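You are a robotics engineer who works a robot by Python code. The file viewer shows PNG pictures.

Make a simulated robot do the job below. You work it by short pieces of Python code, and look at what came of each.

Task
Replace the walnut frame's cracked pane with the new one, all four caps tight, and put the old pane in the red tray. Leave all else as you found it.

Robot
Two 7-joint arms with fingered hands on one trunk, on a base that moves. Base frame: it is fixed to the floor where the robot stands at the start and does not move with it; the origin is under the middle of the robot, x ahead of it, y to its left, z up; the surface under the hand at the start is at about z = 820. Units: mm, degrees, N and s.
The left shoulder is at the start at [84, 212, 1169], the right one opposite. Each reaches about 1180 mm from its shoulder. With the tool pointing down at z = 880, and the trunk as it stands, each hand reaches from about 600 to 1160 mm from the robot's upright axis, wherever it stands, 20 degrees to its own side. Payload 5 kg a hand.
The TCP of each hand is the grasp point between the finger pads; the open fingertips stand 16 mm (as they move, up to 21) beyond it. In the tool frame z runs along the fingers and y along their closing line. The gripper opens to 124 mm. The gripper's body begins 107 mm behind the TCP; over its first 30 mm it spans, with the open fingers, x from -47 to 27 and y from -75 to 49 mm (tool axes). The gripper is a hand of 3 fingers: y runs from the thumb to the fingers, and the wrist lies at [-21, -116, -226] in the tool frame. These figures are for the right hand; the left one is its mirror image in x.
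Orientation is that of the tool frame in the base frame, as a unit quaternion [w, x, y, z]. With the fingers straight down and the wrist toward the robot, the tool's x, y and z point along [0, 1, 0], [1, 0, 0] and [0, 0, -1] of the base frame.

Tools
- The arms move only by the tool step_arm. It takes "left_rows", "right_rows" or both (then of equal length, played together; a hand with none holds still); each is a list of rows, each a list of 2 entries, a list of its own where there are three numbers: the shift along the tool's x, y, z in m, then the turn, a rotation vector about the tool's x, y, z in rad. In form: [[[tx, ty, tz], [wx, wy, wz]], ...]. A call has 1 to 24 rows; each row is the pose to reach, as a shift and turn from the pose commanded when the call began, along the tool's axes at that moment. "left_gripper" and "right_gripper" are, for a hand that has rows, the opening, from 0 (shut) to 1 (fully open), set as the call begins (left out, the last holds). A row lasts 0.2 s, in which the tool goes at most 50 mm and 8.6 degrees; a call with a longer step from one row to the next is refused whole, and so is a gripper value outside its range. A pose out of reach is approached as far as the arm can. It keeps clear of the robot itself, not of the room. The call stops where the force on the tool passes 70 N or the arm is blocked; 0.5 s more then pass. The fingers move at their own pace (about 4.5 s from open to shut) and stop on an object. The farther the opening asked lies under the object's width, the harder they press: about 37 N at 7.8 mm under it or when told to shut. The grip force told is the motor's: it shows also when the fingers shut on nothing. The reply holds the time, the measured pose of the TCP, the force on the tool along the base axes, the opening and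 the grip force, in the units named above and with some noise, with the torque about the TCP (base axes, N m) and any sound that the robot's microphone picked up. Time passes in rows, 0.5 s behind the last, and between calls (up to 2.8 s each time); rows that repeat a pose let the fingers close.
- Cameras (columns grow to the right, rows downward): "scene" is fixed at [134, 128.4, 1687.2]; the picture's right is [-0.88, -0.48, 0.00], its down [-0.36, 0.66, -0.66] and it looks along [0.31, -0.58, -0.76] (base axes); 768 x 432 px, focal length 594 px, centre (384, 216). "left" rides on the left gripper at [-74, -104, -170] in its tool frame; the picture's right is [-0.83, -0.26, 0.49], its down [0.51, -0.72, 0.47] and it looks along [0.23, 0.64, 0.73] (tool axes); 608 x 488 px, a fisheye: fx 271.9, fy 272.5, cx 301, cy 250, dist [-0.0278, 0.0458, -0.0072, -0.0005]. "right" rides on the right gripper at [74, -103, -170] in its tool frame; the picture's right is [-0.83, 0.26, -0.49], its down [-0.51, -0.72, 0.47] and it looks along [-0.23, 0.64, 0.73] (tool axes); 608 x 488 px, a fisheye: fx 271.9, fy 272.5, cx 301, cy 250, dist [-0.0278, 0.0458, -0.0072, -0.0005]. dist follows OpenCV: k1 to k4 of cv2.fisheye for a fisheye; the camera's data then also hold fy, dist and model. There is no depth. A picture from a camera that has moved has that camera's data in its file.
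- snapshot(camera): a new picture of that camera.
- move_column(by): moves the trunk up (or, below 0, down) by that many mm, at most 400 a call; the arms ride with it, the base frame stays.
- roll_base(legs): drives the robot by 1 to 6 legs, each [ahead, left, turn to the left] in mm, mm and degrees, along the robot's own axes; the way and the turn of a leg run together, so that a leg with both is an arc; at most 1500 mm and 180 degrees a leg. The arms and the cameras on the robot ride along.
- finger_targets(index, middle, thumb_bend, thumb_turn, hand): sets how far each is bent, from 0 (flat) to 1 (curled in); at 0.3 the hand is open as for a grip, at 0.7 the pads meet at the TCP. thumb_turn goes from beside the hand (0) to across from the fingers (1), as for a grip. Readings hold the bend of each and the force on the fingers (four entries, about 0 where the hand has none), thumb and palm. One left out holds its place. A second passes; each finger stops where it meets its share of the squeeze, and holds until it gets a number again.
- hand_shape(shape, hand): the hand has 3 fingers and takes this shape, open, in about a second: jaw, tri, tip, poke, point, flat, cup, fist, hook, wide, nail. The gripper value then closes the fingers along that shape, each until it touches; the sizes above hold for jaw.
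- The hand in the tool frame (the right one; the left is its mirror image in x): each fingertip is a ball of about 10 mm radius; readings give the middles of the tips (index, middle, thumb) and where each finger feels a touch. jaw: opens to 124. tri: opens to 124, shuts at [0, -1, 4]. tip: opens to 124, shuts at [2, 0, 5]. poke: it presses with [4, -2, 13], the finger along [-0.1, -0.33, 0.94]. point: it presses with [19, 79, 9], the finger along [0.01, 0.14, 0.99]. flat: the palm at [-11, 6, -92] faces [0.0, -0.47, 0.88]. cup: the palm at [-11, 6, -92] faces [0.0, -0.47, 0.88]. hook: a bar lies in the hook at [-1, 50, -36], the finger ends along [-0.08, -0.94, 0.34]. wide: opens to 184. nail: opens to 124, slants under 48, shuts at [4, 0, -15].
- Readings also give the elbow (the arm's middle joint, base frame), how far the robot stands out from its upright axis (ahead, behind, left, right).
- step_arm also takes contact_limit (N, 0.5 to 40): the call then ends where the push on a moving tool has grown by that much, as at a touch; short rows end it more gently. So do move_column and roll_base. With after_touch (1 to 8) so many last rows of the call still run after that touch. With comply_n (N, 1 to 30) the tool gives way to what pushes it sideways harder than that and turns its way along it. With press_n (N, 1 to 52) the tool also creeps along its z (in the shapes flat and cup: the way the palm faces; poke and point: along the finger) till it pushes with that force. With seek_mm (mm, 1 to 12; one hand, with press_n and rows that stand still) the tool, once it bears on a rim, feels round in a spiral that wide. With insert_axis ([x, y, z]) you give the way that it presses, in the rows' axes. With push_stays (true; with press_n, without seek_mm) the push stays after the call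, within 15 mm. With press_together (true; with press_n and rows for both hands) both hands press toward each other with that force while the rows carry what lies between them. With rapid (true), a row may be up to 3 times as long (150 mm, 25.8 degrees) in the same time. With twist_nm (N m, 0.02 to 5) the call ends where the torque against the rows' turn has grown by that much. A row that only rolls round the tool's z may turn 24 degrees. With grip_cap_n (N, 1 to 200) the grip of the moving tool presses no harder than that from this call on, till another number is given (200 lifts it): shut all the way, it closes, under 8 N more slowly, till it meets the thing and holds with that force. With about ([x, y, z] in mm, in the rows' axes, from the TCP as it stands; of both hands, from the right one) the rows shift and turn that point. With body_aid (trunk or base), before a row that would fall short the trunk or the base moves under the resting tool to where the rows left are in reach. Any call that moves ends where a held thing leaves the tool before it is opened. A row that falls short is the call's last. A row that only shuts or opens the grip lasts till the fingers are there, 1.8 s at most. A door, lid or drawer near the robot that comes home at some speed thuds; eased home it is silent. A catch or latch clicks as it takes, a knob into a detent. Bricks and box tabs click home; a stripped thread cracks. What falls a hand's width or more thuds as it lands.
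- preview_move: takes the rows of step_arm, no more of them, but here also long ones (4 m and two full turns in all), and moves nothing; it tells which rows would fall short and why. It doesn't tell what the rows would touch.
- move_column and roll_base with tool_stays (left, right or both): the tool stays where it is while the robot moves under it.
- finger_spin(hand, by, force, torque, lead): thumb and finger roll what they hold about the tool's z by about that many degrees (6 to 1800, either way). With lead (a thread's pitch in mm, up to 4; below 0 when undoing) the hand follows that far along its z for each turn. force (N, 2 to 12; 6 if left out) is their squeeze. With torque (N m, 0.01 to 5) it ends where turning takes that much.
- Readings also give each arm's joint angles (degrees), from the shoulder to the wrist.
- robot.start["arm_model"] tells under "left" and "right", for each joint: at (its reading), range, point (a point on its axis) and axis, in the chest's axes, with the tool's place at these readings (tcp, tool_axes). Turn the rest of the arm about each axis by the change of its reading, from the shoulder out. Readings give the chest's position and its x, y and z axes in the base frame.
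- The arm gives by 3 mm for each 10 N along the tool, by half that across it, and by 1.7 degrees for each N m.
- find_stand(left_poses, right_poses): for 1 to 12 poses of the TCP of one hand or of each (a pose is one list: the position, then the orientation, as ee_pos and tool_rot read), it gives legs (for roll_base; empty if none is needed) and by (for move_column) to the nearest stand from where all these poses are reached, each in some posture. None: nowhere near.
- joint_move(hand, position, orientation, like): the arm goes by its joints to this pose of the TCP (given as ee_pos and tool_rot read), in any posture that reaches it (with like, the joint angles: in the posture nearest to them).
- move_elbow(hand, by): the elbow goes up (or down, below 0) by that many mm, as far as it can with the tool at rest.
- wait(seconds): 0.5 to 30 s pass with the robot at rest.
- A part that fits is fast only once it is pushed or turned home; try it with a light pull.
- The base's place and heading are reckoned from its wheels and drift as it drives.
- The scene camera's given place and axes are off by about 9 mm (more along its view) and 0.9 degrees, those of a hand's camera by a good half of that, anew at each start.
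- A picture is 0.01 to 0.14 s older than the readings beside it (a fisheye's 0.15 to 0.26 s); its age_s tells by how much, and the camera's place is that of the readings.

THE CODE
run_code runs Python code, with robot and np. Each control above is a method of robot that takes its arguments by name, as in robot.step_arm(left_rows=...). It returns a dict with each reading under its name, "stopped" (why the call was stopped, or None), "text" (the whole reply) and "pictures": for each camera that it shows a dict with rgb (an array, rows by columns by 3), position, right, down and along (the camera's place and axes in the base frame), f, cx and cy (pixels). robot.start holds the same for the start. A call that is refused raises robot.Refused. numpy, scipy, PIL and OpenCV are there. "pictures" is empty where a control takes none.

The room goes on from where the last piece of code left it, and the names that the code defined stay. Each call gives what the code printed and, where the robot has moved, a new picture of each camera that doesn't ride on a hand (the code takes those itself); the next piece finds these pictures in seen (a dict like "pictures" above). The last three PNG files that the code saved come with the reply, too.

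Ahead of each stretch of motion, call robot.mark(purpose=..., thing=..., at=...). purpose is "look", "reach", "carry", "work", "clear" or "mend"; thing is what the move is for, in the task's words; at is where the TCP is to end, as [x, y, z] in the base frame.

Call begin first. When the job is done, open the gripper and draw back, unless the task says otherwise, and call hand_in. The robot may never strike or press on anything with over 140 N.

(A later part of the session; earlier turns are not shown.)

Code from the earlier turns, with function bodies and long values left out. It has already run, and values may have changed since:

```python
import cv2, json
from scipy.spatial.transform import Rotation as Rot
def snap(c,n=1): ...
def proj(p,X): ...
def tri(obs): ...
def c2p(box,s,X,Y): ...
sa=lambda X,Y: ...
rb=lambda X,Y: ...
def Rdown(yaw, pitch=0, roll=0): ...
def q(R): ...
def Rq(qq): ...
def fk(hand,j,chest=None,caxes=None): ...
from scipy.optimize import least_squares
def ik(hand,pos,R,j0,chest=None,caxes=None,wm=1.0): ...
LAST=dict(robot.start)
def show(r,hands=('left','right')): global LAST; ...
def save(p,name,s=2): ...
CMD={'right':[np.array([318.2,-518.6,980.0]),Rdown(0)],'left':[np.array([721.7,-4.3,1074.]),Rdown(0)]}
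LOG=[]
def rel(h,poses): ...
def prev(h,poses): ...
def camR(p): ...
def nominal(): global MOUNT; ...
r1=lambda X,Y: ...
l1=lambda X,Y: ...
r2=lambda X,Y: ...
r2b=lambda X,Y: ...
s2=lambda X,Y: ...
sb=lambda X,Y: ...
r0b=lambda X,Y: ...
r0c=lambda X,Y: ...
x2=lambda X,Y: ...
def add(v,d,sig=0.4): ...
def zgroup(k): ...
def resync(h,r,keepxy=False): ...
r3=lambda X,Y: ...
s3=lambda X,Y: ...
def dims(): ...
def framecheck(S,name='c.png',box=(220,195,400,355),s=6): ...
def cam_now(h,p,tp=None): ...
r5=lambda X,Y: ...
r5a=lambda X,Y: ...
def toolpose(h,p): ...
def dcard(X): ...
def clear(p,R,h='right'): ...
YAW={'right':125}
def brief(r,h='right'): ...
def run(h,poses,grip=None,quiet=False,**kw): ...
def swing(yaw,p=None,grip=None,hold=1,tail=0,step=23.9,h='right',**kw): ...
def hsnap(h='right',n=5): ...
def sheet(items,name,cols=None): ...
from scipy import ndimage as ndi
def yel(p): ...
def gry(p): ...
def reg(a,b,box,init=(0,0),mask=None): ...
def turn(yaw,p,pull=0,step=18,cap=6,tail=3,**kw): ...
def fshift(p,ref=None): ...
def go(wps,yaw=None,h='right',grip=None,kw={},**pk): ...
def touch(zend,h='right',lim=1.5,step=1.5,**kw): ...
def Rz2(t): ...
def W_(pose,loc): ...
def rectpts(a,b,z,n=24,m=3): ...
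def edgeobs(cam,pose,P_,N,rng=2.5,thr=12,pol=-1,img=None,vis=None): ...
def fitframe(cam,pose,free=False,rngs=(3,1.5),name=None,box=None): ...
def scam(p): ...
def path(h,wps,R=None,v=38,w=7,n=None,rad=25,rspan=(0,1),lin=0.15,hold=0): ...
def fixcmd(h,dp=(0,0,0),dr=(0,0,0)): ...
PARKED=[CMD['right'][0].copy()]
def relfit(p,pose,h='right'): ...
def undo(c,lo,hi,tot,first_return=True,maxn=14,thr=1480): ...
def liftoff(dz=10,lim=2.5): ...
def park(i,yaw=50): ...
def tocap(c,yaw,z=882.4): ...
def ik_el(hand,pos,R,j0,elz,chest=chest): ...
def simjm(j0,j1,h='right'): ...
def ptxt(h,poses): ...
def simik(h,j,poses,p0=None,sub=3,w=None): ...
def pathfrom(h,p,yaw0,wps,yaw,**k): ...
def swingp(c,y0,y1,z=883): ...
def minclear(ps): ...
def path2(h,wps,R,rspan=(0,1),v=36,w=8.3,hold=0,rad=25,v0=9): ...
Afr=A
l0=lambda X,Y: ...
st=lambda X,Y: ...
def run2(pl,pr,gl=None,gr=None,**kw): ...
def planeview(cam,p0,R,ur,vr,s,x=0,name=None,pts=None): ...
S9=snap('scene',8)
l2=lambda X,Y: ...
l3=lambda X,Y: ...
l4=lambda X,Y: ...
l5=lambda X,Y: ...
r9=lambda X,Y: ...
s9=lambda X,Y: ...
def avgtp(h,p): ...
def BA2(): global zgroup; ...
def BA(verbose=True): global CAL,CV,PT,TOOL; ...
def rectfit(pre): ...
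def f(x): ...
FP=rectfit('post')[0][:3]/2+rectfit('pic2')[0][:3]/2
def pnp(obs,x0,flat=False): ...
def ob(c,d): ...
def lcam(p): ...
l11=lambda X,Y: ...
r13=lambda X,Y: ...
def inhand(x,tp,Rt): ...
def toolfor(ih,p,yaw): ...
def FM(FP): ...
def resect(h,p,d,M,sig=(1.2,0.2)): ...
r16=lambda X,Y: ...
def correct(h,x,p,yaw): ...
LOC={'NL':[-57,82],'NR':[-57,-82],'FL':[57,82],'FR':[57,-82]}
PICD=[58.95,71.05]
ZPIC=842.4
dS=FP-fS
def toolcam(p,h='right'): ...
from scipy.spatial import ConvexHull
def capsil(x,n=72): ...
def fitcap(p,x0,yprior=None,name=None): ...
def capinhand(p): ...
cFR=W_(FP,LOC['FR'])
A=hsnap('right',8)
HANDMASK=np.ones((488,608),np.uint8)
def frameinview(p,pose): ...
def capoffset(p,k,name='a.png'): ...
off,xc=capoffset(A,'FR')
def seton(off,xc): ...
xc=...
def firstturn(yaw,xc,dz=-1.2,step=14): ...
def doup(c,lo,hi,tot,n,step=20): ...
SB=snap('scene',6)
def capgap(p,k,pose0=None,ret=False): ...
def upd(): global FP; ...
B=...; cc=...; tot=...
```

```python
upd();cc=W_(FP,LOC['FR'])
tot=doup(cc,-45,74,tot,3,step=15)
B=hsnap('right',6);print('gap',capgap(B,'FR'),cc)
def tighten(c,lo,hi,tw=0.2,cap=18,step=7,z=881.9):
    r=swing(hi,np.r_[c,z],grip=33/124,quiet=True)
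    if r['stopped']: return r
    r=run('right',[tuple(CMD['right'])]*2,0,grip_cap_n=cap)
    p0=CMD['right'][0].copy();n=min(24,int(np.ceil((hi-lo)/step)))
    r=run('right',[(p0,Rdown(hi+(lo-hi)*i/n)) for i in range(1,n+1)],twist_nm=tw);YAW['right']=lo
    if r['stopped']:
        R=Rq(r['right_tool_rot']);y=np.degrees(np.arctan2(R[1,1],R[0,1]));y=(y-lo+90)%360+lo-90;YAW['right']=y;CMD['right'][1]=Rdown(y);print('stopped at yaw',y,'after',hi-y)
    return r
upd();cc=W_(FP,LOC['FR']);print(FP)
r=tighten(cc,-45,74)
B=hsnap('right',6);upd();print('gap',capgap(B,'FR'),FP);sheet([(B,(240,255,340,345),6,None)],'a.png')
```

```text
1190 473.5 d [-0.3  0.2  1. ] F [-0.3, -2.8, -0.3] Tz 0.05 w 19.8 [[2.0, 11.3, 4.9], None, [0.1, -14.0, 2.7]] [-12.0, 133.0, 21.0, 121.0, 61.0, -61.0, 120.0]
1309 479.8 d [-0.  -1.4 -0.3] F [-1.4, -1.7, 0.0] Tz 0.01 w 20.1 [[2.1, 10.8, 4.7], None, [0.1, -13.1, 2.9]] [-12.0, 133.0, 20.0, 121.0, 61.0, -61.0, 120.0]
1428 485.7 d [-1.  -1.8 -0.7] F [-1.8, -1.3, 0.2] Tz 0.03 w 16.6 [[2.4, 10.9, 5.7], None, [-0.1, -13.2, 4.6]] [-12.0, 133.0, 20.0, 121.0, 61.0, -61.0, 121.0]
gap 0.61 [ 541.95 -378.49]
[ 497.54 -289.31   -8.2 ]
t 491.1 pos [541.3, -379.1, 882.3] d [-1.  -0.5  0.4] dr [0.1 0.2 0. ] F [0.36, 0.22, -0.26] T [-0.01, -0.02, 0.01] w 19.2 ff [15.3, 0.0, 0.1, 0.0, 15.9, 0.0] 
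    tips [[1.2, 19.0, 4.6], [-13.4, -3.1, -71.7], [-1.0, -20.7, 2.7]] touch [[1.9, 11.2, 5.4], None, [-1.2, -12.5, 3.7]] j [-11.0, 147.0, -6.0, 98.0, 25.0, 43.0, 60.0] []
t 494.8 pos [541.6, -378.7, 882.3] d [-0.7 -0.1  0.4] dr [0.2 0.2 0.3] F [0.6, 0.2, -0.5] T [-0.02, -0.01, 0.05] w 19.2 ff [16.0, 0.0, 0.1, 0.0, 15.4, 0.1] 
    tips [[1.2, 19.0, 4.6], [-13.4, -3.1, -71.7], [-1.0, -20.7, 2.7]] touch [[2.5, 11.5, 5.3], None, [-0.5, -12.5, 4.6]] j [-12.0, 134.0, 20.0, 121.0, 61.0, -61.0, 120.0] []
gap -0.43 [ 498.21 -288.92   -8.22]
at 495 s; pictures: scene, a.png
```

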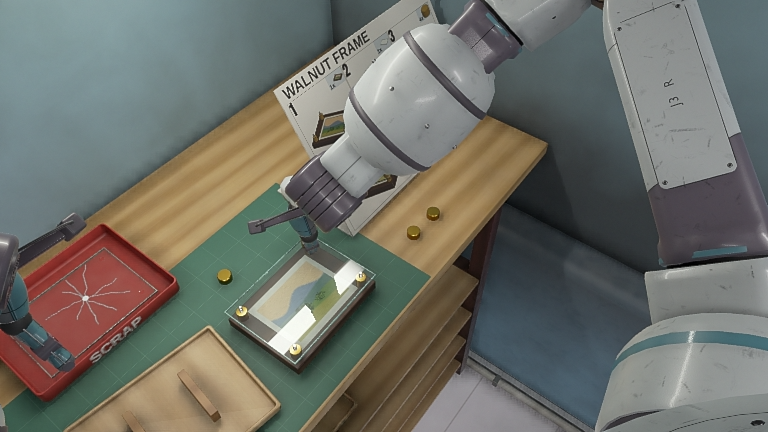

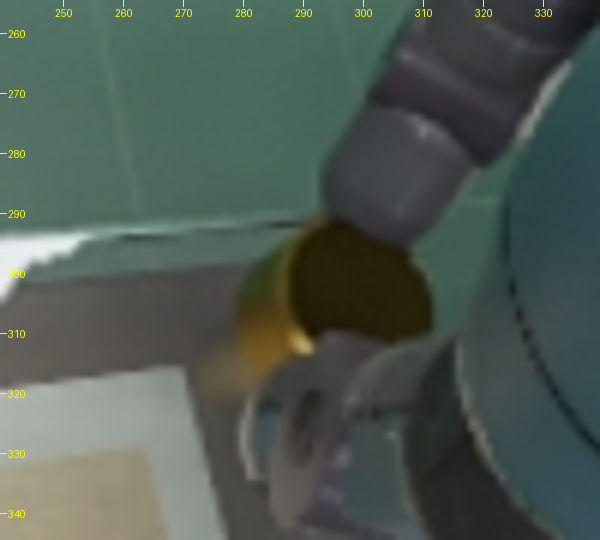

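```python
r=tighten(cc,-45,74,step=5)
B=hsnap('right',6);print(upd());print('gap',capgap(B,'FR'),FP);sheet([(B,(240,255,340,345),6,None)],'a.png')
```

```text
t 499.4 pos [541.5, -377.1, 882.4] d [-0.8  1.5  0.5] dr [ 0.2  0.1 -0.1] F [0.04, 0.47, -0.03] T [0.0, -0.02, -0.02] w 19.7 ff [16.3, 0.0, 0.0, 0.0, 14.9, 0.0] 
    tips [[2.9, 18.4, 5.4], [-12.0, -4.1, -66.3], [0.7, -20.3, 3.0]] touch [[1.1, 12.9, 5.1], None, [-0.4, -11.9, 4.7]] j [-10.0, 147.0, -6.0, 98.0, 25.0, 43.0, 60.0] []
t 505.3 pos [543.8, -377.3, 888.9] d [1.5 1.3 7. ] dr [-0.  -0.3 34.3] F [-0.2, 2.7, 2.6] T [0.03, 0.06, 0.12] w 16.3 ff [11.9, 0.0, 0.0, 0.0, 14.6, 0.0] 
    tips [[4.9, 10.0, 3.1], [-12.2, -3.4, -69.8], [-4.4, -12.5, 1.5]] touch [[-1.5, 9.6, 13.0], None, [-6.7, -12.7, 12.2]] j [-3.0, 132.0, 8.0, 122.0, 50.0, -34.0, 97.0] ['stopped in row 18 (right hand): the torque grew by the amount asked; the commanded pose is now the measured one']
stopped at yaw -10.711861587916701 after 84.7118615879167
79
gap 0.1 [ 499.68 -290.84  -10.16]
at 505 s; pictures: scene, a.png
```

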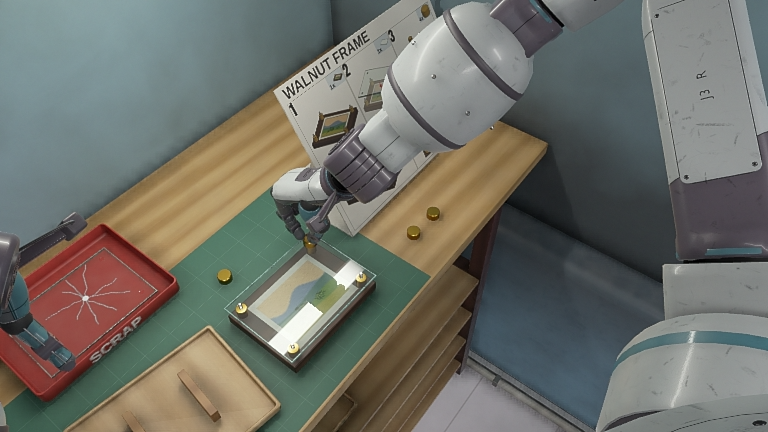

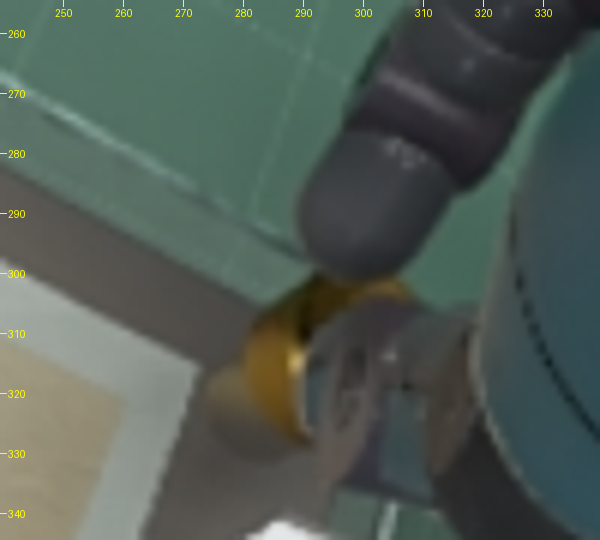

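```python
a,Ra,b,Rb=toolpose('right',B);CMD['right']=[(a+b)/2,Rot.from_matrix([Ra,Rb]).mean().as_matrix()];print(CMD['right'][0])
def fitstanding(c,xy0,ztop=833.0):
    img=ndi.gaussian_filter(yel(c),0.5);base=capsil(np.zeros(5))*[1,1,-1];x=np.r_[xy0,0.]
    for rng in (4,2,1.5):
        uv=proj(c,base+np.r_[x[:2],ztop]);hv=ConvexHull(uv).vertices;cen=uv[hv].mean(0);I=[];U=[];N=[]
        for kk,i in enumerate(hv):
            t=uv[hv[(kk+1)%len(hv)]]-uv[hv[kk-1]];n=np.array([t[1],-t[0]]);n/=np.linalg.norm(n);n*=np.sign(n@(uv[i]-cen))
            s=np.arange(-rng,rng+.01,.05);f=lambda o:ndi.map_coordinates(img,[uv[i,1]+(s+o)*n[1],uv[i,0]+(s+o)*n[0]],order=1)
            d=f(-.8)-f(.8);m=d.argmax()
            if d[m]>0.06 and 0<m<len(s)-1: I.append(i);U.append(uv[i]+s[m]*n);N.append(n)
        U=np.array(U);N=np.array(N)
        x=least_squares(lambda v:(((proj(c,base[I]+np.r_[v[:2],ztop])-U)*N).sum(1)+v[2])/0.4,x,loss='soft_l1').x
    return x
PC=[]
for i in range(3):
    e=[fitstanding(c,PARKED[i][:2]) for c in (CV['R9'],CV['L2'],scam(S9))];print(PARKED[i],*e);PC.append(np.mean(e,0)[:2])
print(PC)
def p2from(p,yaw0,wps,yaw,**k):
    sv=CMD['right'];CMD['right']=[np.array(p,float),Rdown(yaw0)];ps=path2('right',wps,Rdown(yaw),**k);CMD['right']=sv;return ps
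def hop(p,y0,xy,z,y1,zz=916,**k): return p2from(p,y0,[np.r_[p[:2],zz],np.r_[xy,zz],np.r_[xy,z]],y1,**k)
cFL=W_(FP,LOC['FL']);j0=LAST['right_joint angles']
for yp in (0,25,50):
    ps=hop(CMD['right'][0],YAW['right'],PC[2],838,yp);j1=simik('right',j0,ps)
    ps2=hop(np.r_[PC[2],838],yp,cFL,894,135);j2=simik('right',j1,ps2);j3=simik('right',j2,swingp(cFL,135,-30));j4=simik('right',j3,swingp(cFL,-30,135))
    print(yp,minclear(ps),minclear(ps2),np.round(j1),np.round(j2),np.round(j3),np.round(j4))
    print('   ',ptxt('right',ps[2::2]+ps2[2::3]+[(np.r_[cFL,883],Rdown(y)) for y in (135,50,-30,50,135)]))
```

```text
[ 544.1  -376.69  888.8 ]
[ 401.3 -512.   837.2] [ 404.55 -513.06    0.43] [ 403.75 -512.61    0.27] [ 403.32 -512.73   -0.06]
[ 392.  -572.   837.7] [ 392.05 -572.62    0.6 ] [ 391.2  -571.5     0.31] [ 390.52 -571.66   -0.08]
[ 650. -272.  837.] [ 652.04 -270.74   -0.59] [ 652.25 -270.62   -0.28] [ 652.31 -272.63   -0.42]
[array([ 403.87, -512.8 ]), array([ 391.26, -571.93]), array([ 652.2 , -271.33])]
0 ('fing', 52) ('wrist', 68) [-22. 145.  21. 107.  53. -27.  96.] [-27. 147.  28.  85. -14.  71.  54.] [-16. 147.  25. 121.  63. -52. 126.] [-27. 147.  26.  84. -12.  70.  52.]
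    every row is in reach
25 ('fing', 53) ('wrist', 52) [-20. 147.  13. 102.  62.  -2.  69.] [-27. 147.  28.  85. -14.  71.  54.] [-16. 147.  25. 121.  63. -52. 126.] [-27. 147.  26.  84. -12.  70.  52.]
    every row is in reach
50 ('wrist', 50) ('wrist', 38) [-21. 147.   8.  94.  36.  21.  77.] [-27. 147.  29.  84. -15.  71.  55.] [-15. 147.  25. 121.  63. -52. 126.] [-27. 147.  26.  84. -12.  70.  52.]
    every row is in reach
at 505 s; pictures: scene
```

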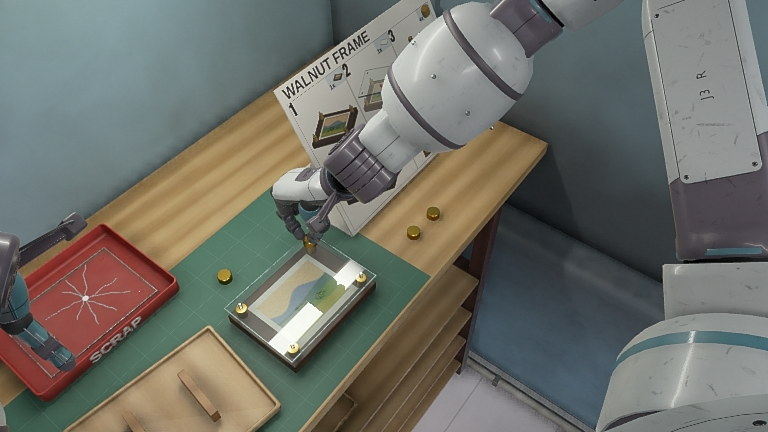

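```python
def fetch(i,yaw,name,zz=916,rspan=(0.08,0.95),after=[]):
    robot.mark(purpose='reach',thing=name,at=[float(PC[i][0]),float(PC[i][1]),838])
    p0=CMD['right'][0].copy()
    ps=path2('right',[np.r_[p0[:2],zz],np.r_[PC[i],zz],np.r_[PC[i],838.3]],Rdown(yaw),hold=1,rspan=rspan)
    t=ptxt('right',ps);print(len(ps),minclear(ps),np.round(simik('right',LAST['right_joint angles'],ps)),t)
    if not t.startswith('every'): return None
    r=run('right',ps,grip=40/124);YAW['right']=yaw
    A=hsnap('right',5);x,n,pts=fitcap(A,np.array([0,0,5.]));print('cap in tool',x,n)
    if r['stopped'] or max(r['right_finger forces'])>4 or np.linalg.norm(x[:2])>3: sheet([(A,(255,270,325,335),9,pts)],'c.png');return None
    p=CMD['right'][0]+CMD['right'][1]@np.r_[x[0]-0.7,x[1],0]
    r=run('right',[(p,CMD['right'][1])]*3,0,grip_cap_n=6)
    return r if r['right_gripper_width']>14 and r['right_finger forces'][4]>2.5 else None
def bring(k,yaw,name,zz=916,rspan=(0.1,0.95)):
    c=W_(FP,LOC[k]);robot.mark(purpose='carry',thing=name,at=[float(c[0]),float(c[1]),885])
    A=hsnap('right',5);x,n,pts=capinhand(A);print('cap in hand',x)
    p0=CMD['right'][0].copy();p1=np.r_[c,892+x[2]]-Rdown(yaw)@np.r_[x[:2],0]
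    ps=path2('right',[np.r_[p0[:2],zz],np.r_[p1[:2],zz],p1],Rdown(yaw),rspan=rspan,v=30,v0=5)
    t=ptxt('right',ps);print(len(ps),minclear(ps),np.round(simik('right',LAST['right_joint angles'],ps)),t)
    if not t.startswith('every') or minclear(ps)[1]<15: return None
    r=run('right',ps);YAW['right']=yaw
    return r
r=fetch(2,50,'far left cap')
upd();print(FP)
if r: r=bring('FL',187,'far left cap',rspan=(0.2,0.97))
if r:
    A=hsnap('right',8);off,xc=capoffset(A,'FL')
    print(ptxt('right',[(np.r_[W_(FP,LOC['FL']),883],Rdown(y)) for y in (120,47,120,187,120,47)]))
```

```text
12 ('knuck', 50) [-21. 147.   8.  94.  36.  21.  77.] every row is in reach
t 508.9 pos [652.4, -272.4, 837.6] d [ 0.2 -1.1 -0.7] dr [ 0.2  0.2 -0.1] F [0.6, -1.0, 0.1] T [0.01, -0.01, -0.01] w 39.1 ff [0.0, 0.1, 0.1, 0.1, 0.0, 0.0] 
    tips [[0.5, 30.4, 5.2], [-11.6, -5.1, -56.6], [0.2, -31.2, 4.1]] touch None j [-39.0, 127.0, 49.0, 94.0, 120.0, -30.0, -28.0] []
cap in tool [ 1.46 -0.28  5.16 -0.36 -0.17] 45
t 510.8 pos [650.6, -273.4, 837.1] d [-0.8 -2.3 -1.2] dr [ 0.1  0.3 -0.2] F [0.36, -0.01, 0.23] T [-0.01, -0.02, -0.02] w 20.9 ff [5.5, 0.1, 0.2, 0.0, 5.3, 0.0] 
    tips [[1.8, 18.1, 5.1], [-11.4, -5.5, -67.1], [-0.5, -22.5, 3.2]] touch [[1.9, 10.8, 4.9], None, [0.3, -13.8, 3.5]] j [-39.0, 127.0, 49.0, 94.0, 119.0, -30.0, -28.0] []
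[ 499.99 -290.82  -10.59]
cap in hand [ 0.56 -1.54  3.5   0.14 -0.43]
20 ('wrist', 43) [ -49.  145.   69.   82.  122. -105. -143.] every row is in reach
t 515.3 pos [570.2, -220.3, 894.3] d [ 0.7  0.  -1.2] dr [-0.   0.3 -0.2] F [0.0, 0.7, -0.9] T [0.0, 0.0, 0.01] w 21.5 ff [5.5, 0.0, 0.0, 0.0, 5.4, 0.0] 
    tips [[1.8, 18.1, 5.1], [-12.3, -2.5, -70.7], [-0.3, -21.9, 2.9]] touch [[0.9, 10.8, 5.0], None, [1.2, -14.0, 2.7]] j [-48.0, 145.0, 68.0, 82.0, 123.0, -105.0, -143.0] []
frame [ 499.05 -290.02  -10.65] (112, 111, np.float64(0.02)) cap in hand [ 0.53 -1.47  3.42 -0.06 -1.33] 48 bottom-stud [ 0.98 -0.53  7.03] tool-cmd [ 0.32 -0.09 -1.24]
every row is in reach
at 515 s; pictures: scene, a.png
```

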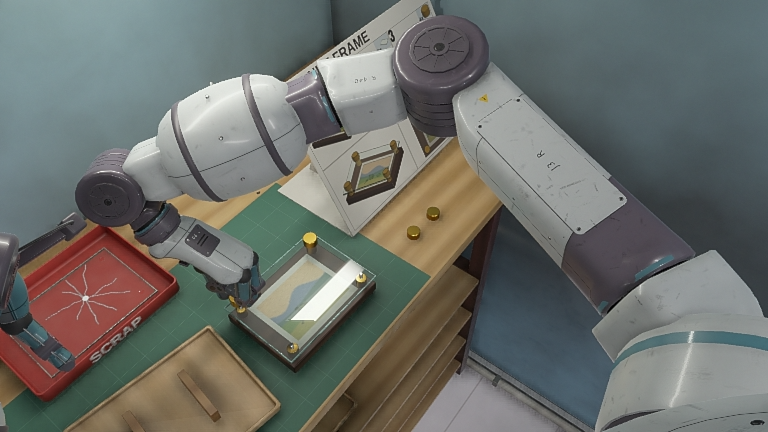

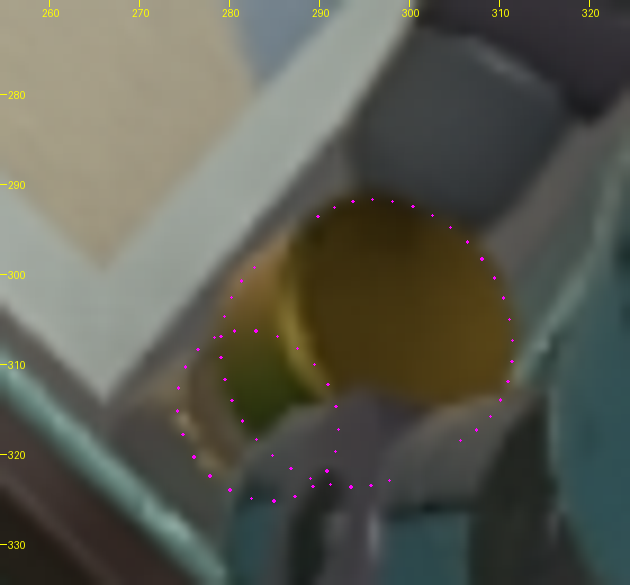

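```python
cFL=W_(FP,LOC['FL'])
t=ptxt('right',[(np.r_[cFL,883],Rdown(y)) for y in (120,60,10,90,177,90,10)]);print(t)
r=seton(off,xc);B=hsnap('right',8);off2,xc=capoffset(B,'FL','b.png')
def screwdown(k,lo,hi,tot,target=1480,step=19):
    while tot+(hi-lo)<=target+40:
        n=upd();cc=W_(FP,LOC[k]);t0=tot;m=min(2,int((target+40-tot)//(hi-lo)))
        tot=doup(cc,lo,hi,tot,m,step=step)
        B=hsnap('right',6);g,xy=capgap(B,k,ret=True);print('gap',g,'centre',cc,xy,n)
        if tot-t0<m*(hi-lo) or g>4.6-tot/400+0.8: print('check');break
    return tot
if off2[2]<-1.8 and t.startswith('every'):
    robot.mark(purpose='work',thing='far left cap',at=[float(cFL[0]),float(cFL[1]),882])
    r,cc=firstturn(10,xc);print(cc,cFL);tot=177
    tot=screwdown('FL',10,177,tot)
```

```text
every row is in reach
t 517.9 pos [567.2, -219.2, 885.2] d [-1.3  0.6  2.7] dr [-0.1  0.2 -0.3] F [0.6, 0.5, -1.5] T [0.0, -0.02, -0.02] w 21.5 ff [5.4, 0.0, 0.0, 0.0, 5.4, 0.0] 
    tips [[1.8, 18.1, 5.1], [-12.3, -2.5, -70.7], [-0.3, -21.9, 2.9]] touch [[0.6, 11.0, 4.7], None, [0.3, -13.9, 3.2]] j [-49.0, 145.0, 68.0, 82.0, 123.0, -104.0, -143.0] ["stopped in row 10 (right hand): the force on the tool changed by as much as was asked; the commanded pose now lies on the row's line, as far along as the tool got"]
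depth under stud top 3.2660363112838695
frame [ 498.49 -290.64  -10.57] (110, 109, np.float64(-0.29)) cap in hand [ 0.45 -1.39  3.44  0.14 -2.51] 48 bottom-stud [-0.32  0.63 -2.72] tool-cmd [-0.6  -0.33 -0.38]
t 521.2 pos [571.4, -221.8, 884.6] d [-0.  -1.5  0.9] dr [ 0.2 -0.1 -0.2] F [-0.3, -1.1, 0.2] T [0.01, -0.05, 0.03] w 19.3 ff [4.9, 0.1, 0.0, 0.1, 5.5, 0.0] 
    tips [[1.8, 18.1, 5.1], [-12.3, -2.5, -70.7], [-0.1, -22.8, 2.4]] touch [[1.2, 11.0, 4.5], None, [1.2, -14.1, 4.1]] j [-30.0, 125.0, 47.0, 120.0, 56.0, -46.0, 71.0] []
[ 569.95 -220.07] [ 571.1 -220.7]
344 528.8 d [1.  0.6 2.2] F [1.6, 1.2, 0.3] Tz 0.02 w 15.4 [[2.2, 12.6, 6.0], None, [0.8, -13.4, 3.9]] [-30.0, 126.0, 46.0, 120.0, 56.0, -46.0, 72.0]
511 536.4 d [ 0.3 -0.4  0.6] F [-1.3, -2.3, 0.3] Tz 0.01 w 21.8 [[1.7, 11.7, 5.6], None, [0.0, -12.0, 3.1]] [-29.0, 126.0, 46.0, 120.0, 56.0, -45.0, 72.0]
gap 3.71 centre [ 570.85 -220.47] [ 570.75 -220.63] 74
678 544.2 d [-0.9 -1.   1.3] F [-1.3, -0.9, -0.2] Tz 0.02 w 19.1 [[2.8, 11.4, 5.0], None, [0.2, -12.9, 3.6]] [-27.0, 127.0, 43.0, 120.0, 56.0, -44.0, 73.0]
845 552.0 d [ 1.4  0.3 -0.1] F [-1.3, -1.5, 0.2] Tz 0.02 w 19.5 [[2.3, 10.8, 4.9], None, [-0.8, -13.7, 4.6]] [-27.0, 127.0, 43.0, 120.0, 56.0, -44.0, 74.0]
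gap 2.93 centre [ 571.87 -220.4 ] [ 571.86 -220.22] 68
1012 560.4 d [-0.5  0.7 -0.8] F [-1.9, -3.1, 0.2] Tz -0.01 w 18.9 [[1.3, 10.9, 4.6], None, [-1.5, -13.3, 3.8]] [-27.0, 128.0, 42.0, 120.0, 56.0, -43.0, 74.0]
1179 568.4 d [-0.6 -0.4  0.3] F [-1.1, -0.6, -0.7] Tz 0.02 w 20.2 [[1.9, 12.3, 4.5], None, [0.5, -13.6, 4.3]] [-27.0, 128.0, 42.0, 120.0, 56.0, -43.0, 74.0]
gap 2.18 centre [ 572.35 -220.64] [ 571.18 -220.83] 71
1346 576.8 d [1.5 0.  0.3] F [-1.7, -1.6, 0.4] Tz 0.01 w 19.2 [[1.4, 10.8, 5.5], None, [-0.5, -12.5, 4.3]] [-26.0, 128.0, 41.0, 119.0, 56.0, -42.0, 74.0]
1513 584.6 d [1.6 0.5 0.2] F [-1.6, -1.7, 0.2] Tz 0.02 w 20.1 [[2.3, 12.4, 5.9], None, [0.6, -13.1, 4.0]] [-27.0, 127.0, 43.0, 119.0, 56.0, -43.0, 73.0]
gap 1.38 centre [ 572.95 -220.72] [ 572.77 -220.55] 66
at 585 s; pictures: scene, b.png
```

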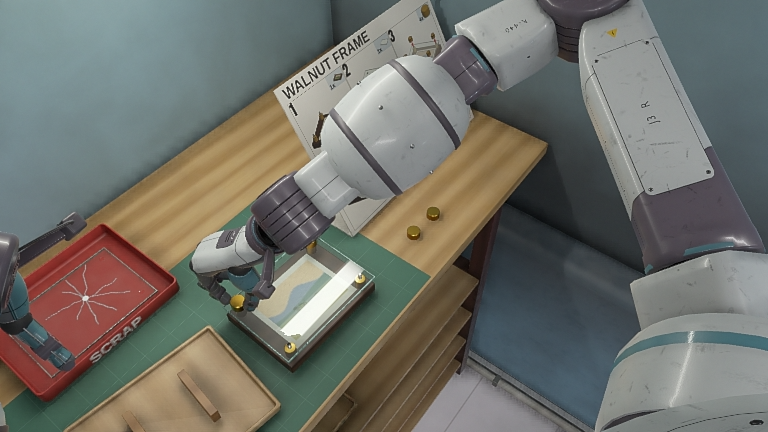

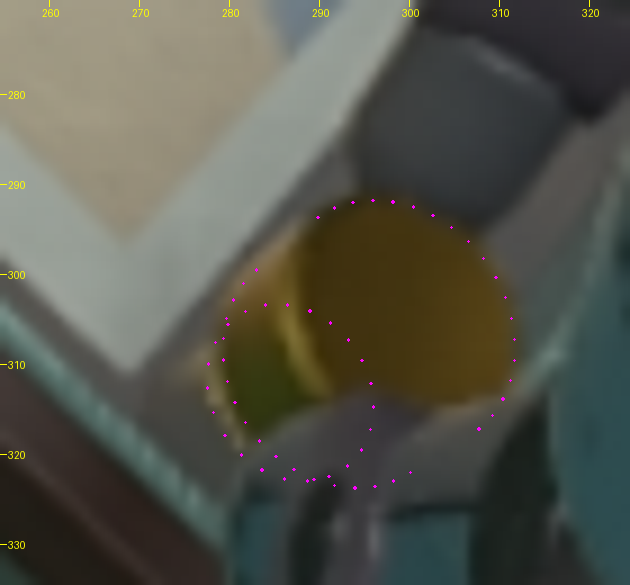

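```python
def finish(k,lo,hi,tw=0.19,maxn=4):
    for i in range(maxn):
        upd();cc=W_(FP,LOC[k]);f0=FP.copy()
        r=tighten(cc,lo,hi,tw=tw,z=881.6)
        B=hsnap('right',6);n=upd();print('gap',capgap(B,k),FP,n)
        if r['stopped'] or r['right_gripper_width']<12 or abs(FP[2]-f0[2])>1.5 or r['right_torque'][2]>0.11: break
    if r['stopped']:
        a,Ra,b,Rb=toolpose('right',B);CMD['right']=[(a+b)/2,Rot.from_matrix([Ra,Rb]).mean().as_matrix()]
    sheet([(B,(240,255,340,345),6,None)],'a.png');return r
r=finish('FL',10,177)
```

```text
t 590.2 pos [574.1, -221.9, 881.8] d [-0.1 -0.8  0.2] dr [ 0.   0.2 -0.2] F [-0.84, -0.12, 0.04] T [0.0, 0.03, -0.01] w 19.1 ff [17.6, 0.1, 0.1, 0.1, 16.3, 0.0] 
    tips [[1.4, 19.9, 5.4], [-13.0, -4.2, -65.8], [0.2, -19.6, 2.9]] touch [[1.4, 14.1, 4.8], None, [-0.6, -11.4, 3.5]] j [-49.0, 145.0, 66.0, 80.0, 127.0, -101.0, -137.0] []
t 593.9 pos [574.9, -220.8, 880.9] d [ 0.7  0.3 -0.7] dr [ 0.1  0.4 95.6] F [1.1, -0.2, -0.2] T [0.04, 0.02, 0.11] w 17.3 ff [17.9, 0.0, 0.0, 0.0, 17.7, 0.0] 
    tips [[1.8, 17.7, 5.2], [-12.9, -2.9, -70.3], [-0.3, -19.6, 4.1]] touch [[1.5, 12.2, 5.3], None, [0.9, -12.4, 3.9]] j [-45.0, 130.0, 63.0, 91.0, 137.0, -64.0, -82.0] ['stopped in row 11 (right hand): the torque grew by the amount asked; the commanded pose is now the measured one']
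stopped at yaw 105.62856917341148 after 71.37143082658852
gap -0.36 [ 502.59 -289.82  -12.14] 84
at 594 s; pictures: scene, a.png
```

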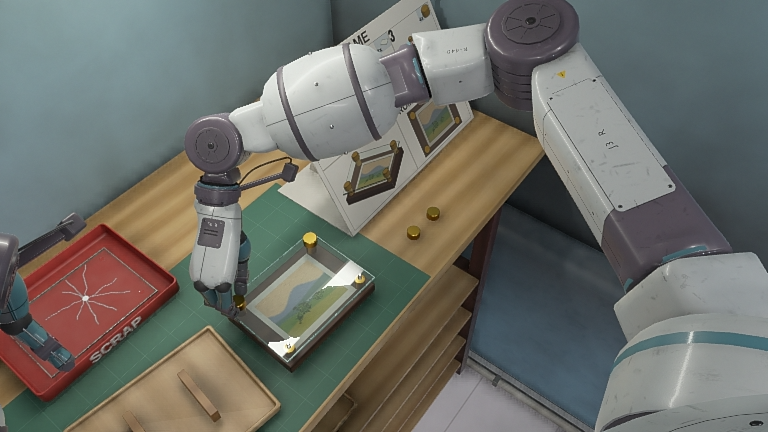

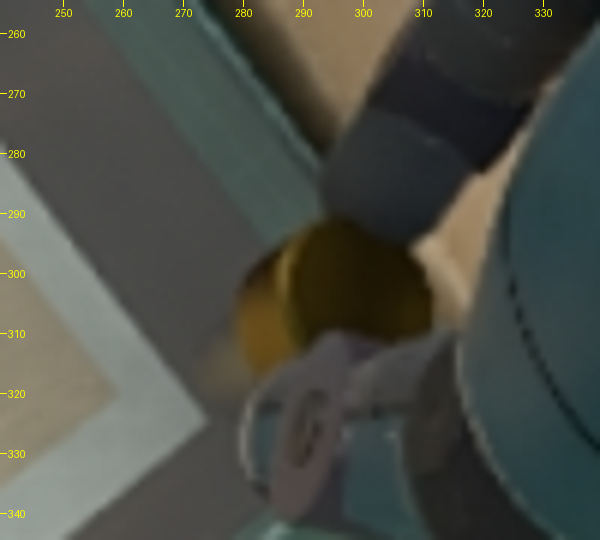

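```python
def nip(deg=30,tw=0.1,step=2.5):
    p0,R=CMD['right'];p0=p0.copy();n=int(deg/step)
    ps=[(p0,Rot.from_euler('z',-step*i,degrees=True).as_matrix()@R) for i in range(1,n+1)]
    r=run('right',ps,twist_nm=tw);y0=YAW['right'];YAW['right']=y0-deg
    B=hsnap('right',5)
    if r['stopped']:
        a,Ra,b,Rb=toolpose('right',B);CMD['right']=[(a+b)/2,Rot.from_matrix([Ra,Rb]).mean().as_matrix()]
        y=np.degrees(np.arctan2(Ra[1,1],Ra[0,1]));YAW['right']=(y-y0+180)%360+y0-180
    n=upd();print('turned',y0-YAW['right'],FP,n);sheet([(B,(240,255,340,345),6,None)],'a.png');return r
r=nip()
```

```text
t 595.3 pos [574.8, -221.0, 880.7] d [ 0.2  0.3 -0.2] dr [ 0.   0.3 22.8] F [1.6, -0.7, -0.7] T [-0.01, -0.03, 0.18] w 18.1 ff [18.4, 0.1, 0.1, 0.1, 18.9, 0.1] 
    tips [[1.8, 17.7, 5.2], [-12.9, -2.9, -70.3], [-0.3, -19.6, 4.1]] touch [[1.5, 12.3, 4.6], None, [1.0, -13.0, 4.2]] j [-44.0, 129.0, 62.0, 93.0, 136.0, -59.0, -76.0] ['stopped in row 4 (right hand): the torque grew by the amount asked; the commanded pose is now the measured one']
turned 7.273128216985214 [ 502.57 -289.85  -12.15] 86
at 595 s; pictures: scene, a.png
```

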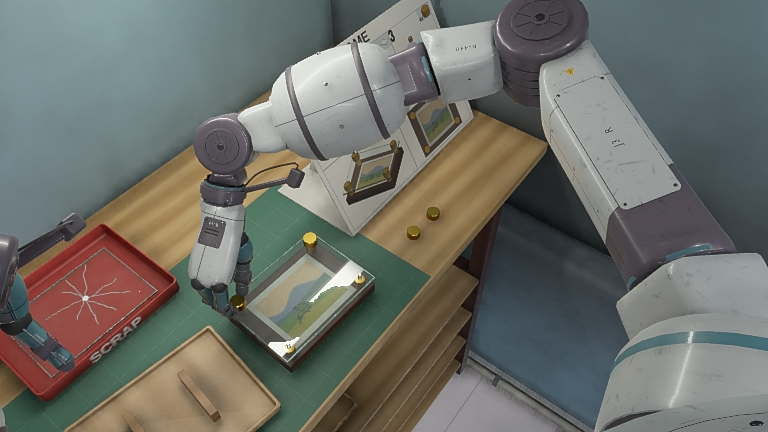

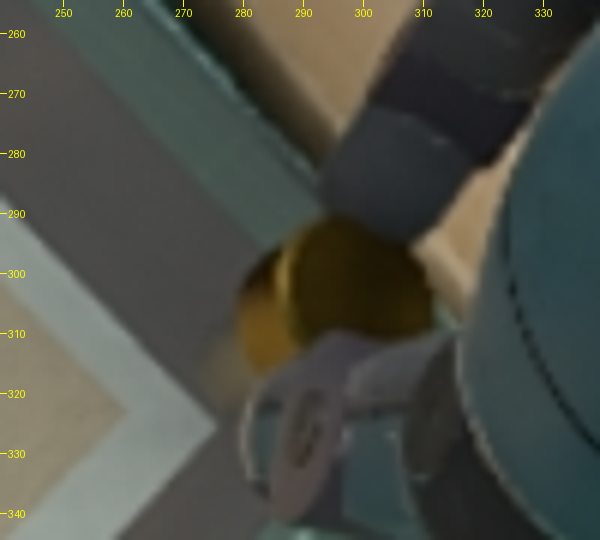

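```python
r=nip(deg=16,tw=0.1,step=2)
cNR=W_(FP,LOC['NR']);cNL=W_(FP,LOC['NL']);j0=LAST['right_joint angles']
for i,k,c,lo,hi in [(0,'NL',cNL,-5,150),(1,'NL',cNL,-5,150),(0,'NR',cNR,0,160)]:
  for yp in (0,25,50):
    ps=hop(CMD['right'][0],YAW['right'],PC[i],838,yp,rspan=(0.08,0.95));j1=simik('right',j0,ps)
    ps2=hop(np.r_[PC[i],838],yp,c,894,hi,rspan=(0.1,0.95));j2=simik('right',j1,ps2);j3=simik('right',j2,swingp(c,hi,lo));j4=simik('right',j3,swingp(c,lo,hi))
    print(i,k,yp,len(ps),len(ps2),minclear(ps),minclear(ps2),np.round(j1),np.round(j2),np.round(j3),np.round(j4))
    sub=lambda p,n:[p[int(round(x))] for x in np.linspace(1,len(p)-1,n)]
    print('   ',ptxt('right',sub(ps,9)+sub(ps2,10)+[(np.r_[c,883],Rdown(y)) for y in (hi,70,lo,70,hi)]))
```

```text
t 597.5 pos [573.7, -220.4, 879.3] d [-1.4  1.  -1.3] dr [-0.2  0.2 -0.1] F [-2.9, -1.3, -0.3] T [-0.01, 0.01, 0.02] w 17.8 ff [14.3, 0.1, 0.0, 0.0, 14.9, 0.0] 
    tips [[2.1, 17.1, 5.5], [-12.9, -2.9, -70.3], [5.4, -19.7, 3.1]] touch [[-0.3, 11.3, 5.5], None, [1.8, -12.0, 3.1]] j [-41.0, 126.0, 58.0, 98.0, 132.0, -48.0, -60.0] []
turned 16.0 [ 504.7  -288.77  -13.37] 84
0 NL 0 16 23 ('fing', 34) ('fing', 41) [-17.  72.  43. 126.  60. -57.  28.] [ -37.  135.   55.  101.  139.  -78. -111.] [ -3. 147.   2. 140. 164.  38. -10.] [ -34.  138.   48.  101.  142.  -75. -115.]
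    every row is in reach
0 NL 25 16 20 ('fing', 38) ('fing', 45) [-23.  75.  47. 119.  84. -51. -10.] [ -38.  135.   56.  101.  138.  -79. -111.] [ -3. 147.   2. 140. 164.  38. -10.] [ -34.  138.   48.  101.  142.  -75. -115.]
    every row is in reach
0 NL 50 16 17 ('fing', 48) ('fing', 55) [-27.  81.  49. 111. 108. -54. -46.] [ -40.  134.   58.  101.  137.  -80. -110.] [ -3. 147.   2. 139. 164.  38.  -9.] [ -34.  138.   48.  101.  142.  -75. -115.]
    every row is in reach
1 NL 0 17 23 ('fing', 37) ('fing', 44) [-20.  68.  48. 121.  66. -56.  17.] [ -37.  135.   55.  101.  139.  -78. -111.] [ -3. 147.   2. 140. 164.  38. -10.] [ -34.  138.   48.  101.  142.  -75. -115.]
    every row is in reach
1 NL 25 17 20 ('fing', 41) ('fing', 48) [-23.  72.  51. 114.  90. -53. -20.] [ -38.  135.   57.  101.  138.  -79. -111.] [ -3. 147.   2. 139. 164.  38. -10.] [ -34.  138.   48.  101.  142.  -75. -115.]
    every row is in reach
1 NL 50 17 17 ('fing', 51) ('fing', 58) [-26.  78.  51. 105. 111. -59. -53.] [ -40.  134.   59.  101.  137.  -80. -110.] [ -3. 147.   2. 139. 164.  38.  -9.] [ -34.  138.   48.  101.  142.  -75. -115.]
    every row is in reach
0 NR 0 16 23 ('fing', 34) ('fing', 41) [-17.  72.  43. 126.  60. -57.  28.] [ -30.  123.   46.  103.  131.  -90. -128.] [-12.  95.  33. 136.  51. -58.  63.] [ -30.  123.   45.  103.  131.  -88. -129.]
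    every row is in reach
0 NR 25 16 20 ('fing', 38) ('fing', 45) [-23.  75.  47. 119.  84. -51. -10.] [ -32.  122.   49.  103.  130.  -91. -127.] [-17.  95.  38. 136.  51. -59.  62.] [ -32.  122.   48.  103.  130.  -90. -128.]
    every row is in reach
0 NR 50 16 17 ('fing', 48) ('fing', 55) [-27.  81.  49. 111. 108. -54. -46.] [ -34.  121.   52.  103.  129.  -92. -126.] [-23.  94.  44. 136.  51. -59.  61.] [ -35.  121.   51.  103.  129.  -91. -127.]
    every row is in reach
at 597 s; pictures: scene, a.png
```

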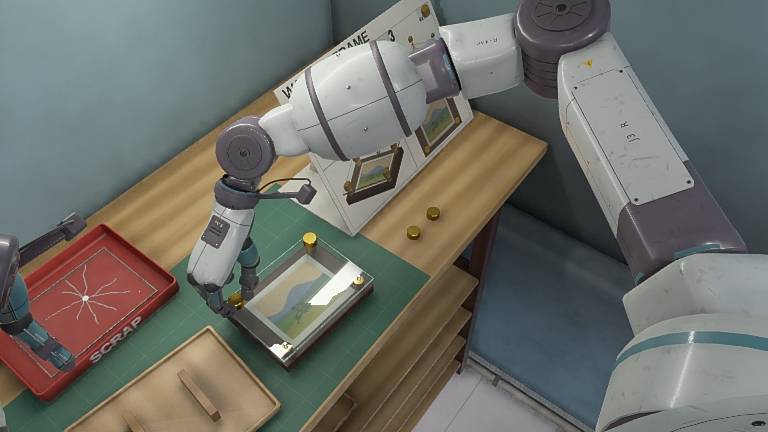

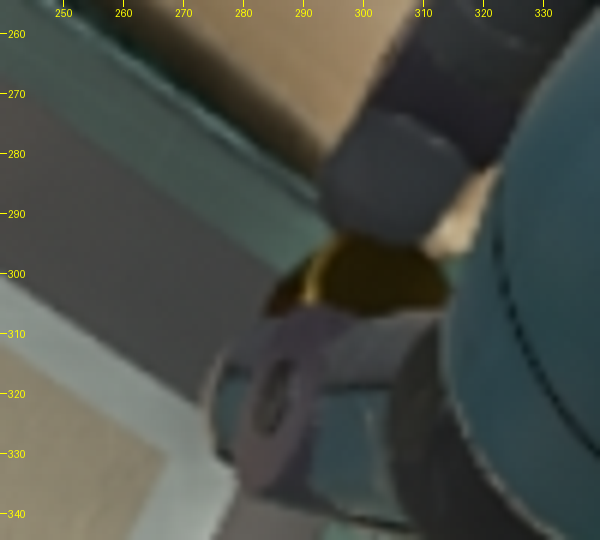

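```python
print([l for l in LAST['text'].split('\n') if not l.startswith(('left_','right_'))],[k for k in LAST if 'sound' in k.lower()])
print({k for l in LOG for k in l[3] if not k.startswith(('left_','right_'))})
cc=W_(FP,LOC['FL']);robot.mark(purpose='mend',thing='far left cap',at=[float(cc[0]),float(cc[1]),882])
r=swing(YAW['right']+30,np.r_[cc,881.8],grip=35/124,step=8)
r=run('right',[tuple(CMD['right'])]*2,0,grip_cap_n=18)
r=nip(deg=30,tw=0.14,step=2.5)
```

```text
['t: 597.5', "right joints allow a turn about the tool's z of: [30.0, -140.0]", 'trunk travel left (down, up): [-363.0, 201.0]', 'robot x, y, heading: [-141.3, 0.5, -0.1]', 'stands out: [945.0, 282.0, 489.0, 675.0]', 'chest position: [-75.0, 0.3, 1179.8]', 'chest axes: [[0.8492, 0.0004, -0.528], [-0.0005, 1.0, 0.0001], [0.528, 0.0002, 0.8492]]'] []
{'stopped in row 14 (right hand)', 'stopped in row 10 (right hand)', 'text', 'stopped in row 13 (left hand)', 'right hand out of reach, approached as far as the arm can', 'stopped in row 11 (right hand)', "right joints allow a turn about the tool's z of", 'chest position', 'stopped in row 4 (right hand)', 't', 'stopped in row 5 (right hand)', 'stands out', 'trunk travel left (down, up)', 'stopped in row 18 (right hand)', 'stopped', 'chest axes', 'stopped in row 4 (left hand)', "left joints allow a turn about the tool's z of", 'stopped in row 6 (right hand)', 'stopped in row 16 (left hand)', 'robot x, y, heading'}
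t 599.0 pos [578.1, -222.0, 883.1] d [-1.   0.2  1.3] dr [ 0.1  0.1 -0.3] F [0.1, 0.4, 0.2] T [0.0, -0.04, -0.02] w 35.2 ff [0.0, 0.1, 0.0, 0.1, 0.0, 0.0] 
    tips [[0.8, 26.8, 5.2], [-12.9, -3.9, -59.5], [1.5, -28.7, 4.0]] touch None j [-46.0, 132.0, 64.0, 88.0, 138.0, -69.0, -88.0] []
t 600.7 pos [578.1, -221.6, 883.0] d [-1.   0.6  1.2] dr [-0.   0.2 -0.5] F [-0.2, 0.55, 0.23] T [0.01, 0.02, -0.05] w 18.9 ff [15.8, 0.1, 0.0, 0.1, 14.6, 0.1] 
    tips [[3.5, 18.7, 5.8], [-13.0, -4.7, -66.0], [0.2, -21.1, 2.2]] touch [[2.0, 12.7, 4.4], None, [0.6, -13.4, 4.8]] j [-46.0, 132.0, 64.0, 88.0, 138.0, -68.0, -88.0] []
t 603.4 pos [580.0, -222.5, 883.4] d [ 0.9 -0.3  1.6] dr [-0.5 -0.1 12.5] F [1.8, 0.0, 0.6] T [-0.05, -0.02, 0.16] w 18.9 ff [16.8, 0.0, 0.1, 0.1, 17.3, 0.0] 
    tips [[2.5, 17.4, 5.2], [-11.9, -2.8, -70.8], [-2.0, -20.7, 3.1]] touch [[2.0, 11.3, 4.5], None, [-1.2, -13.8, 4.4]] j [-43.0, 128.0, 61.0, 94.0, 135.0, -56.0, -73.0] ['stopped in row 8 (right hand): the torque grew by the amount asked; the commanded pose is now the measured one']
turned 17.62965276594923 [ 504.8  -287.89  -15.35] 83
at 604 s; pictures: scene, a.png
```

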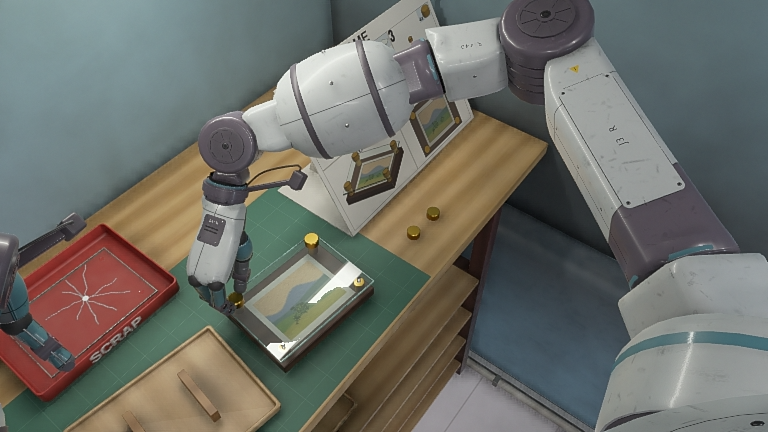

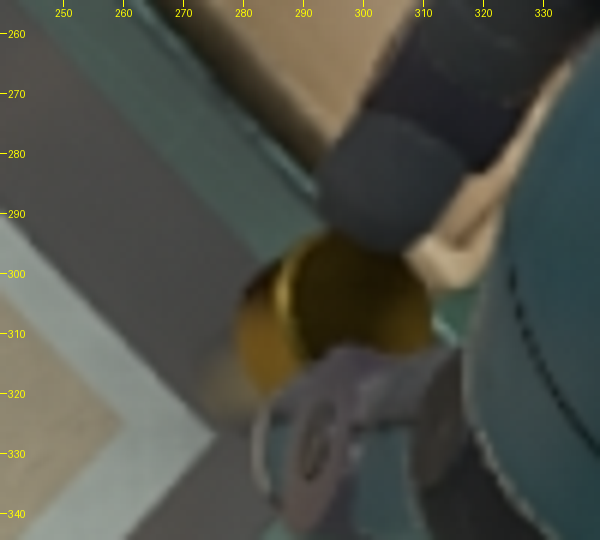

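```python
r=fetch(1,50,'near left cap',zz=920)
n=upd();print(FP,n)
if r: r=bring('NL',165,'near left cap',zz=920,rspan=(0.12,0.97))
if r:
    A=hsnap('right',8);off,xc=capoffset(A,'NL')
    print(ptxt('right',[(np.r_[W_(FP,LOC['NL']),883],Rdown(y)) for y in (80,-2,80,165,80,-2)]))
```

```text
18 ('fing', 51) [-29.  78.  54. 105. 112. -59. -54.] every row is in reach
t 608.6 pos [389.6, -570.0, 837.1] d [-1.7  1.9 -1.2] dr [ 0.1  0.1 -0.5] F [0.0, 0.9, 0.5] T [-0.02, -0.01, 0.02] w 40.6 ff [0.1, 0.0, 0.0, 0.0, 0.0, 0.1] 
    tips [[1.0, 29.8, 4.9], [-11.6, -4.9, -57.5], [0.4, -32.1, 2.7]] touch None j [-28.0, 78.0, 52.0, 106.0, 111.0, -59.0, -53.0] []
cap in tool [-2.4  -0.06  4.63 -0.25 -0.39] 48
t 609.8 pos [391.1, -572.4, 837.0] d [-2.5  1.6 -1.3] dr [ 0.1  0.1 -0.5] F [0.04, -0.04, 0.46] T [0.01, 0.01, 0.03] w 21.5 ff [2.2, 0.0, 0.1, 0.1, 2.2, 0.0] 
    tips [[1.6, 16.5, 4.6], [-11.6, -4.9, -57.5], [-0.2, -26.0, 2.7]] touch [[1.7, 8.9, 5.5], None, [1.4, -16.4, 3.2]] j [-28.0, 78.0, 52.0, 105.0, 111.0, -59.0, -53.0] []
[ 504.2  -287.52  -15.49] 83
at 610 s; pictures: scene
```

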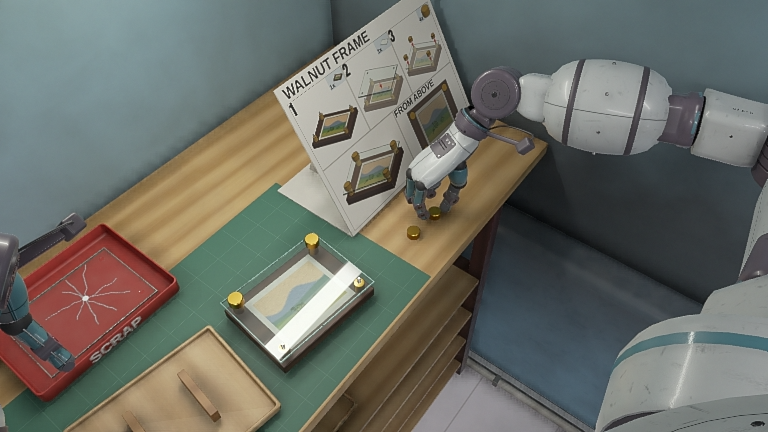

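```python
fixcmd('right',(-1.9,1.6,-1.1),(0.1,0.1,-0.5))
def bring(k,yaw,name,zz=916,rspan=(0.1,0.95)):
    c=W_(FP,LOC[k]);robot.mark(purpose='carry',thing=name,at=[float(c[0]),float(c[1]),885])
    A=hsnap('right',5);x,n,pts=capinhand(A);print('cap in hand',x)
    p0=CMD['right'][0].copy();p1=np.r_[c,892+x[2]]-Rdown(yaw)@np.r_[x[:2],0]
    ps=path2('right',[np.r_[p0[:2],zz],np.r_[p1[:2],zz],p1],Rdown(yaw),rspan=rspan,v=32,v0=4)
    t=ptxt('right',ps);print(len(ps),minclear(ps),np.round(simik('right',LAST['right_joint angles'],ps)),t)
    if not t.startswith('every') or minclear(ps)[1]<15: return None
    r=run('right',ps,0,grip_cap_n=7);YAW['right']=yaw
    return r
r=bring('NL',165,'near left cap',zz=920,rspan=(0.12,0.97))
if r:
    A=hsnap('right',8);off,xc=capoffset(A,'NL')
    print(ptxt('right',[(np.r_[W_(FP,LOC['NL']),883],Rdown(y)) for y in (80,-2,80,165,80,-2)]))
```

```text
cap in hand [ 1.5  -3.77  1.87 -0.48 -0.  ]
19 ('fing', 55) [ -41.  137.   60.  100.  134.  -87. -119.] every row is in reach
t 614.7 pos [465.2, -191.6, 893.5] d [-2.7 -0.8 -0.4] dr [-0.  -0.3  0. ] F [0.3, 0.4, -0.6] T [0.01, 0.0, 0.03] w 20.8 ff [6.2, 0.0, 0.1, 0.0, 6.2, 0.0] 
    tips [[1.6, 16.5, 4.6], [-11.9, -2.2, -70.9], [0.7, -24.5, 2.9]] touch [[1.4, 10.8, 5.2], None, [0.9, -14.2, 3.4]] j [-41.0, 137.0, 61.0, 101.0, 133.0, -87.0, -119.0] []
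frame [ 502.59 -287.91  -15.41] (161, 160, np.float64(-0.16)) cap in hand [ 0.48 -2.63  3.74 -0.16 -1.33] 46 bottom-stud [-0.51  1.35  6.02] tool-cmd [-1.56 -0.67 -0.33]
every row is in reach
at 615 s; pictures: scene, a.png
```

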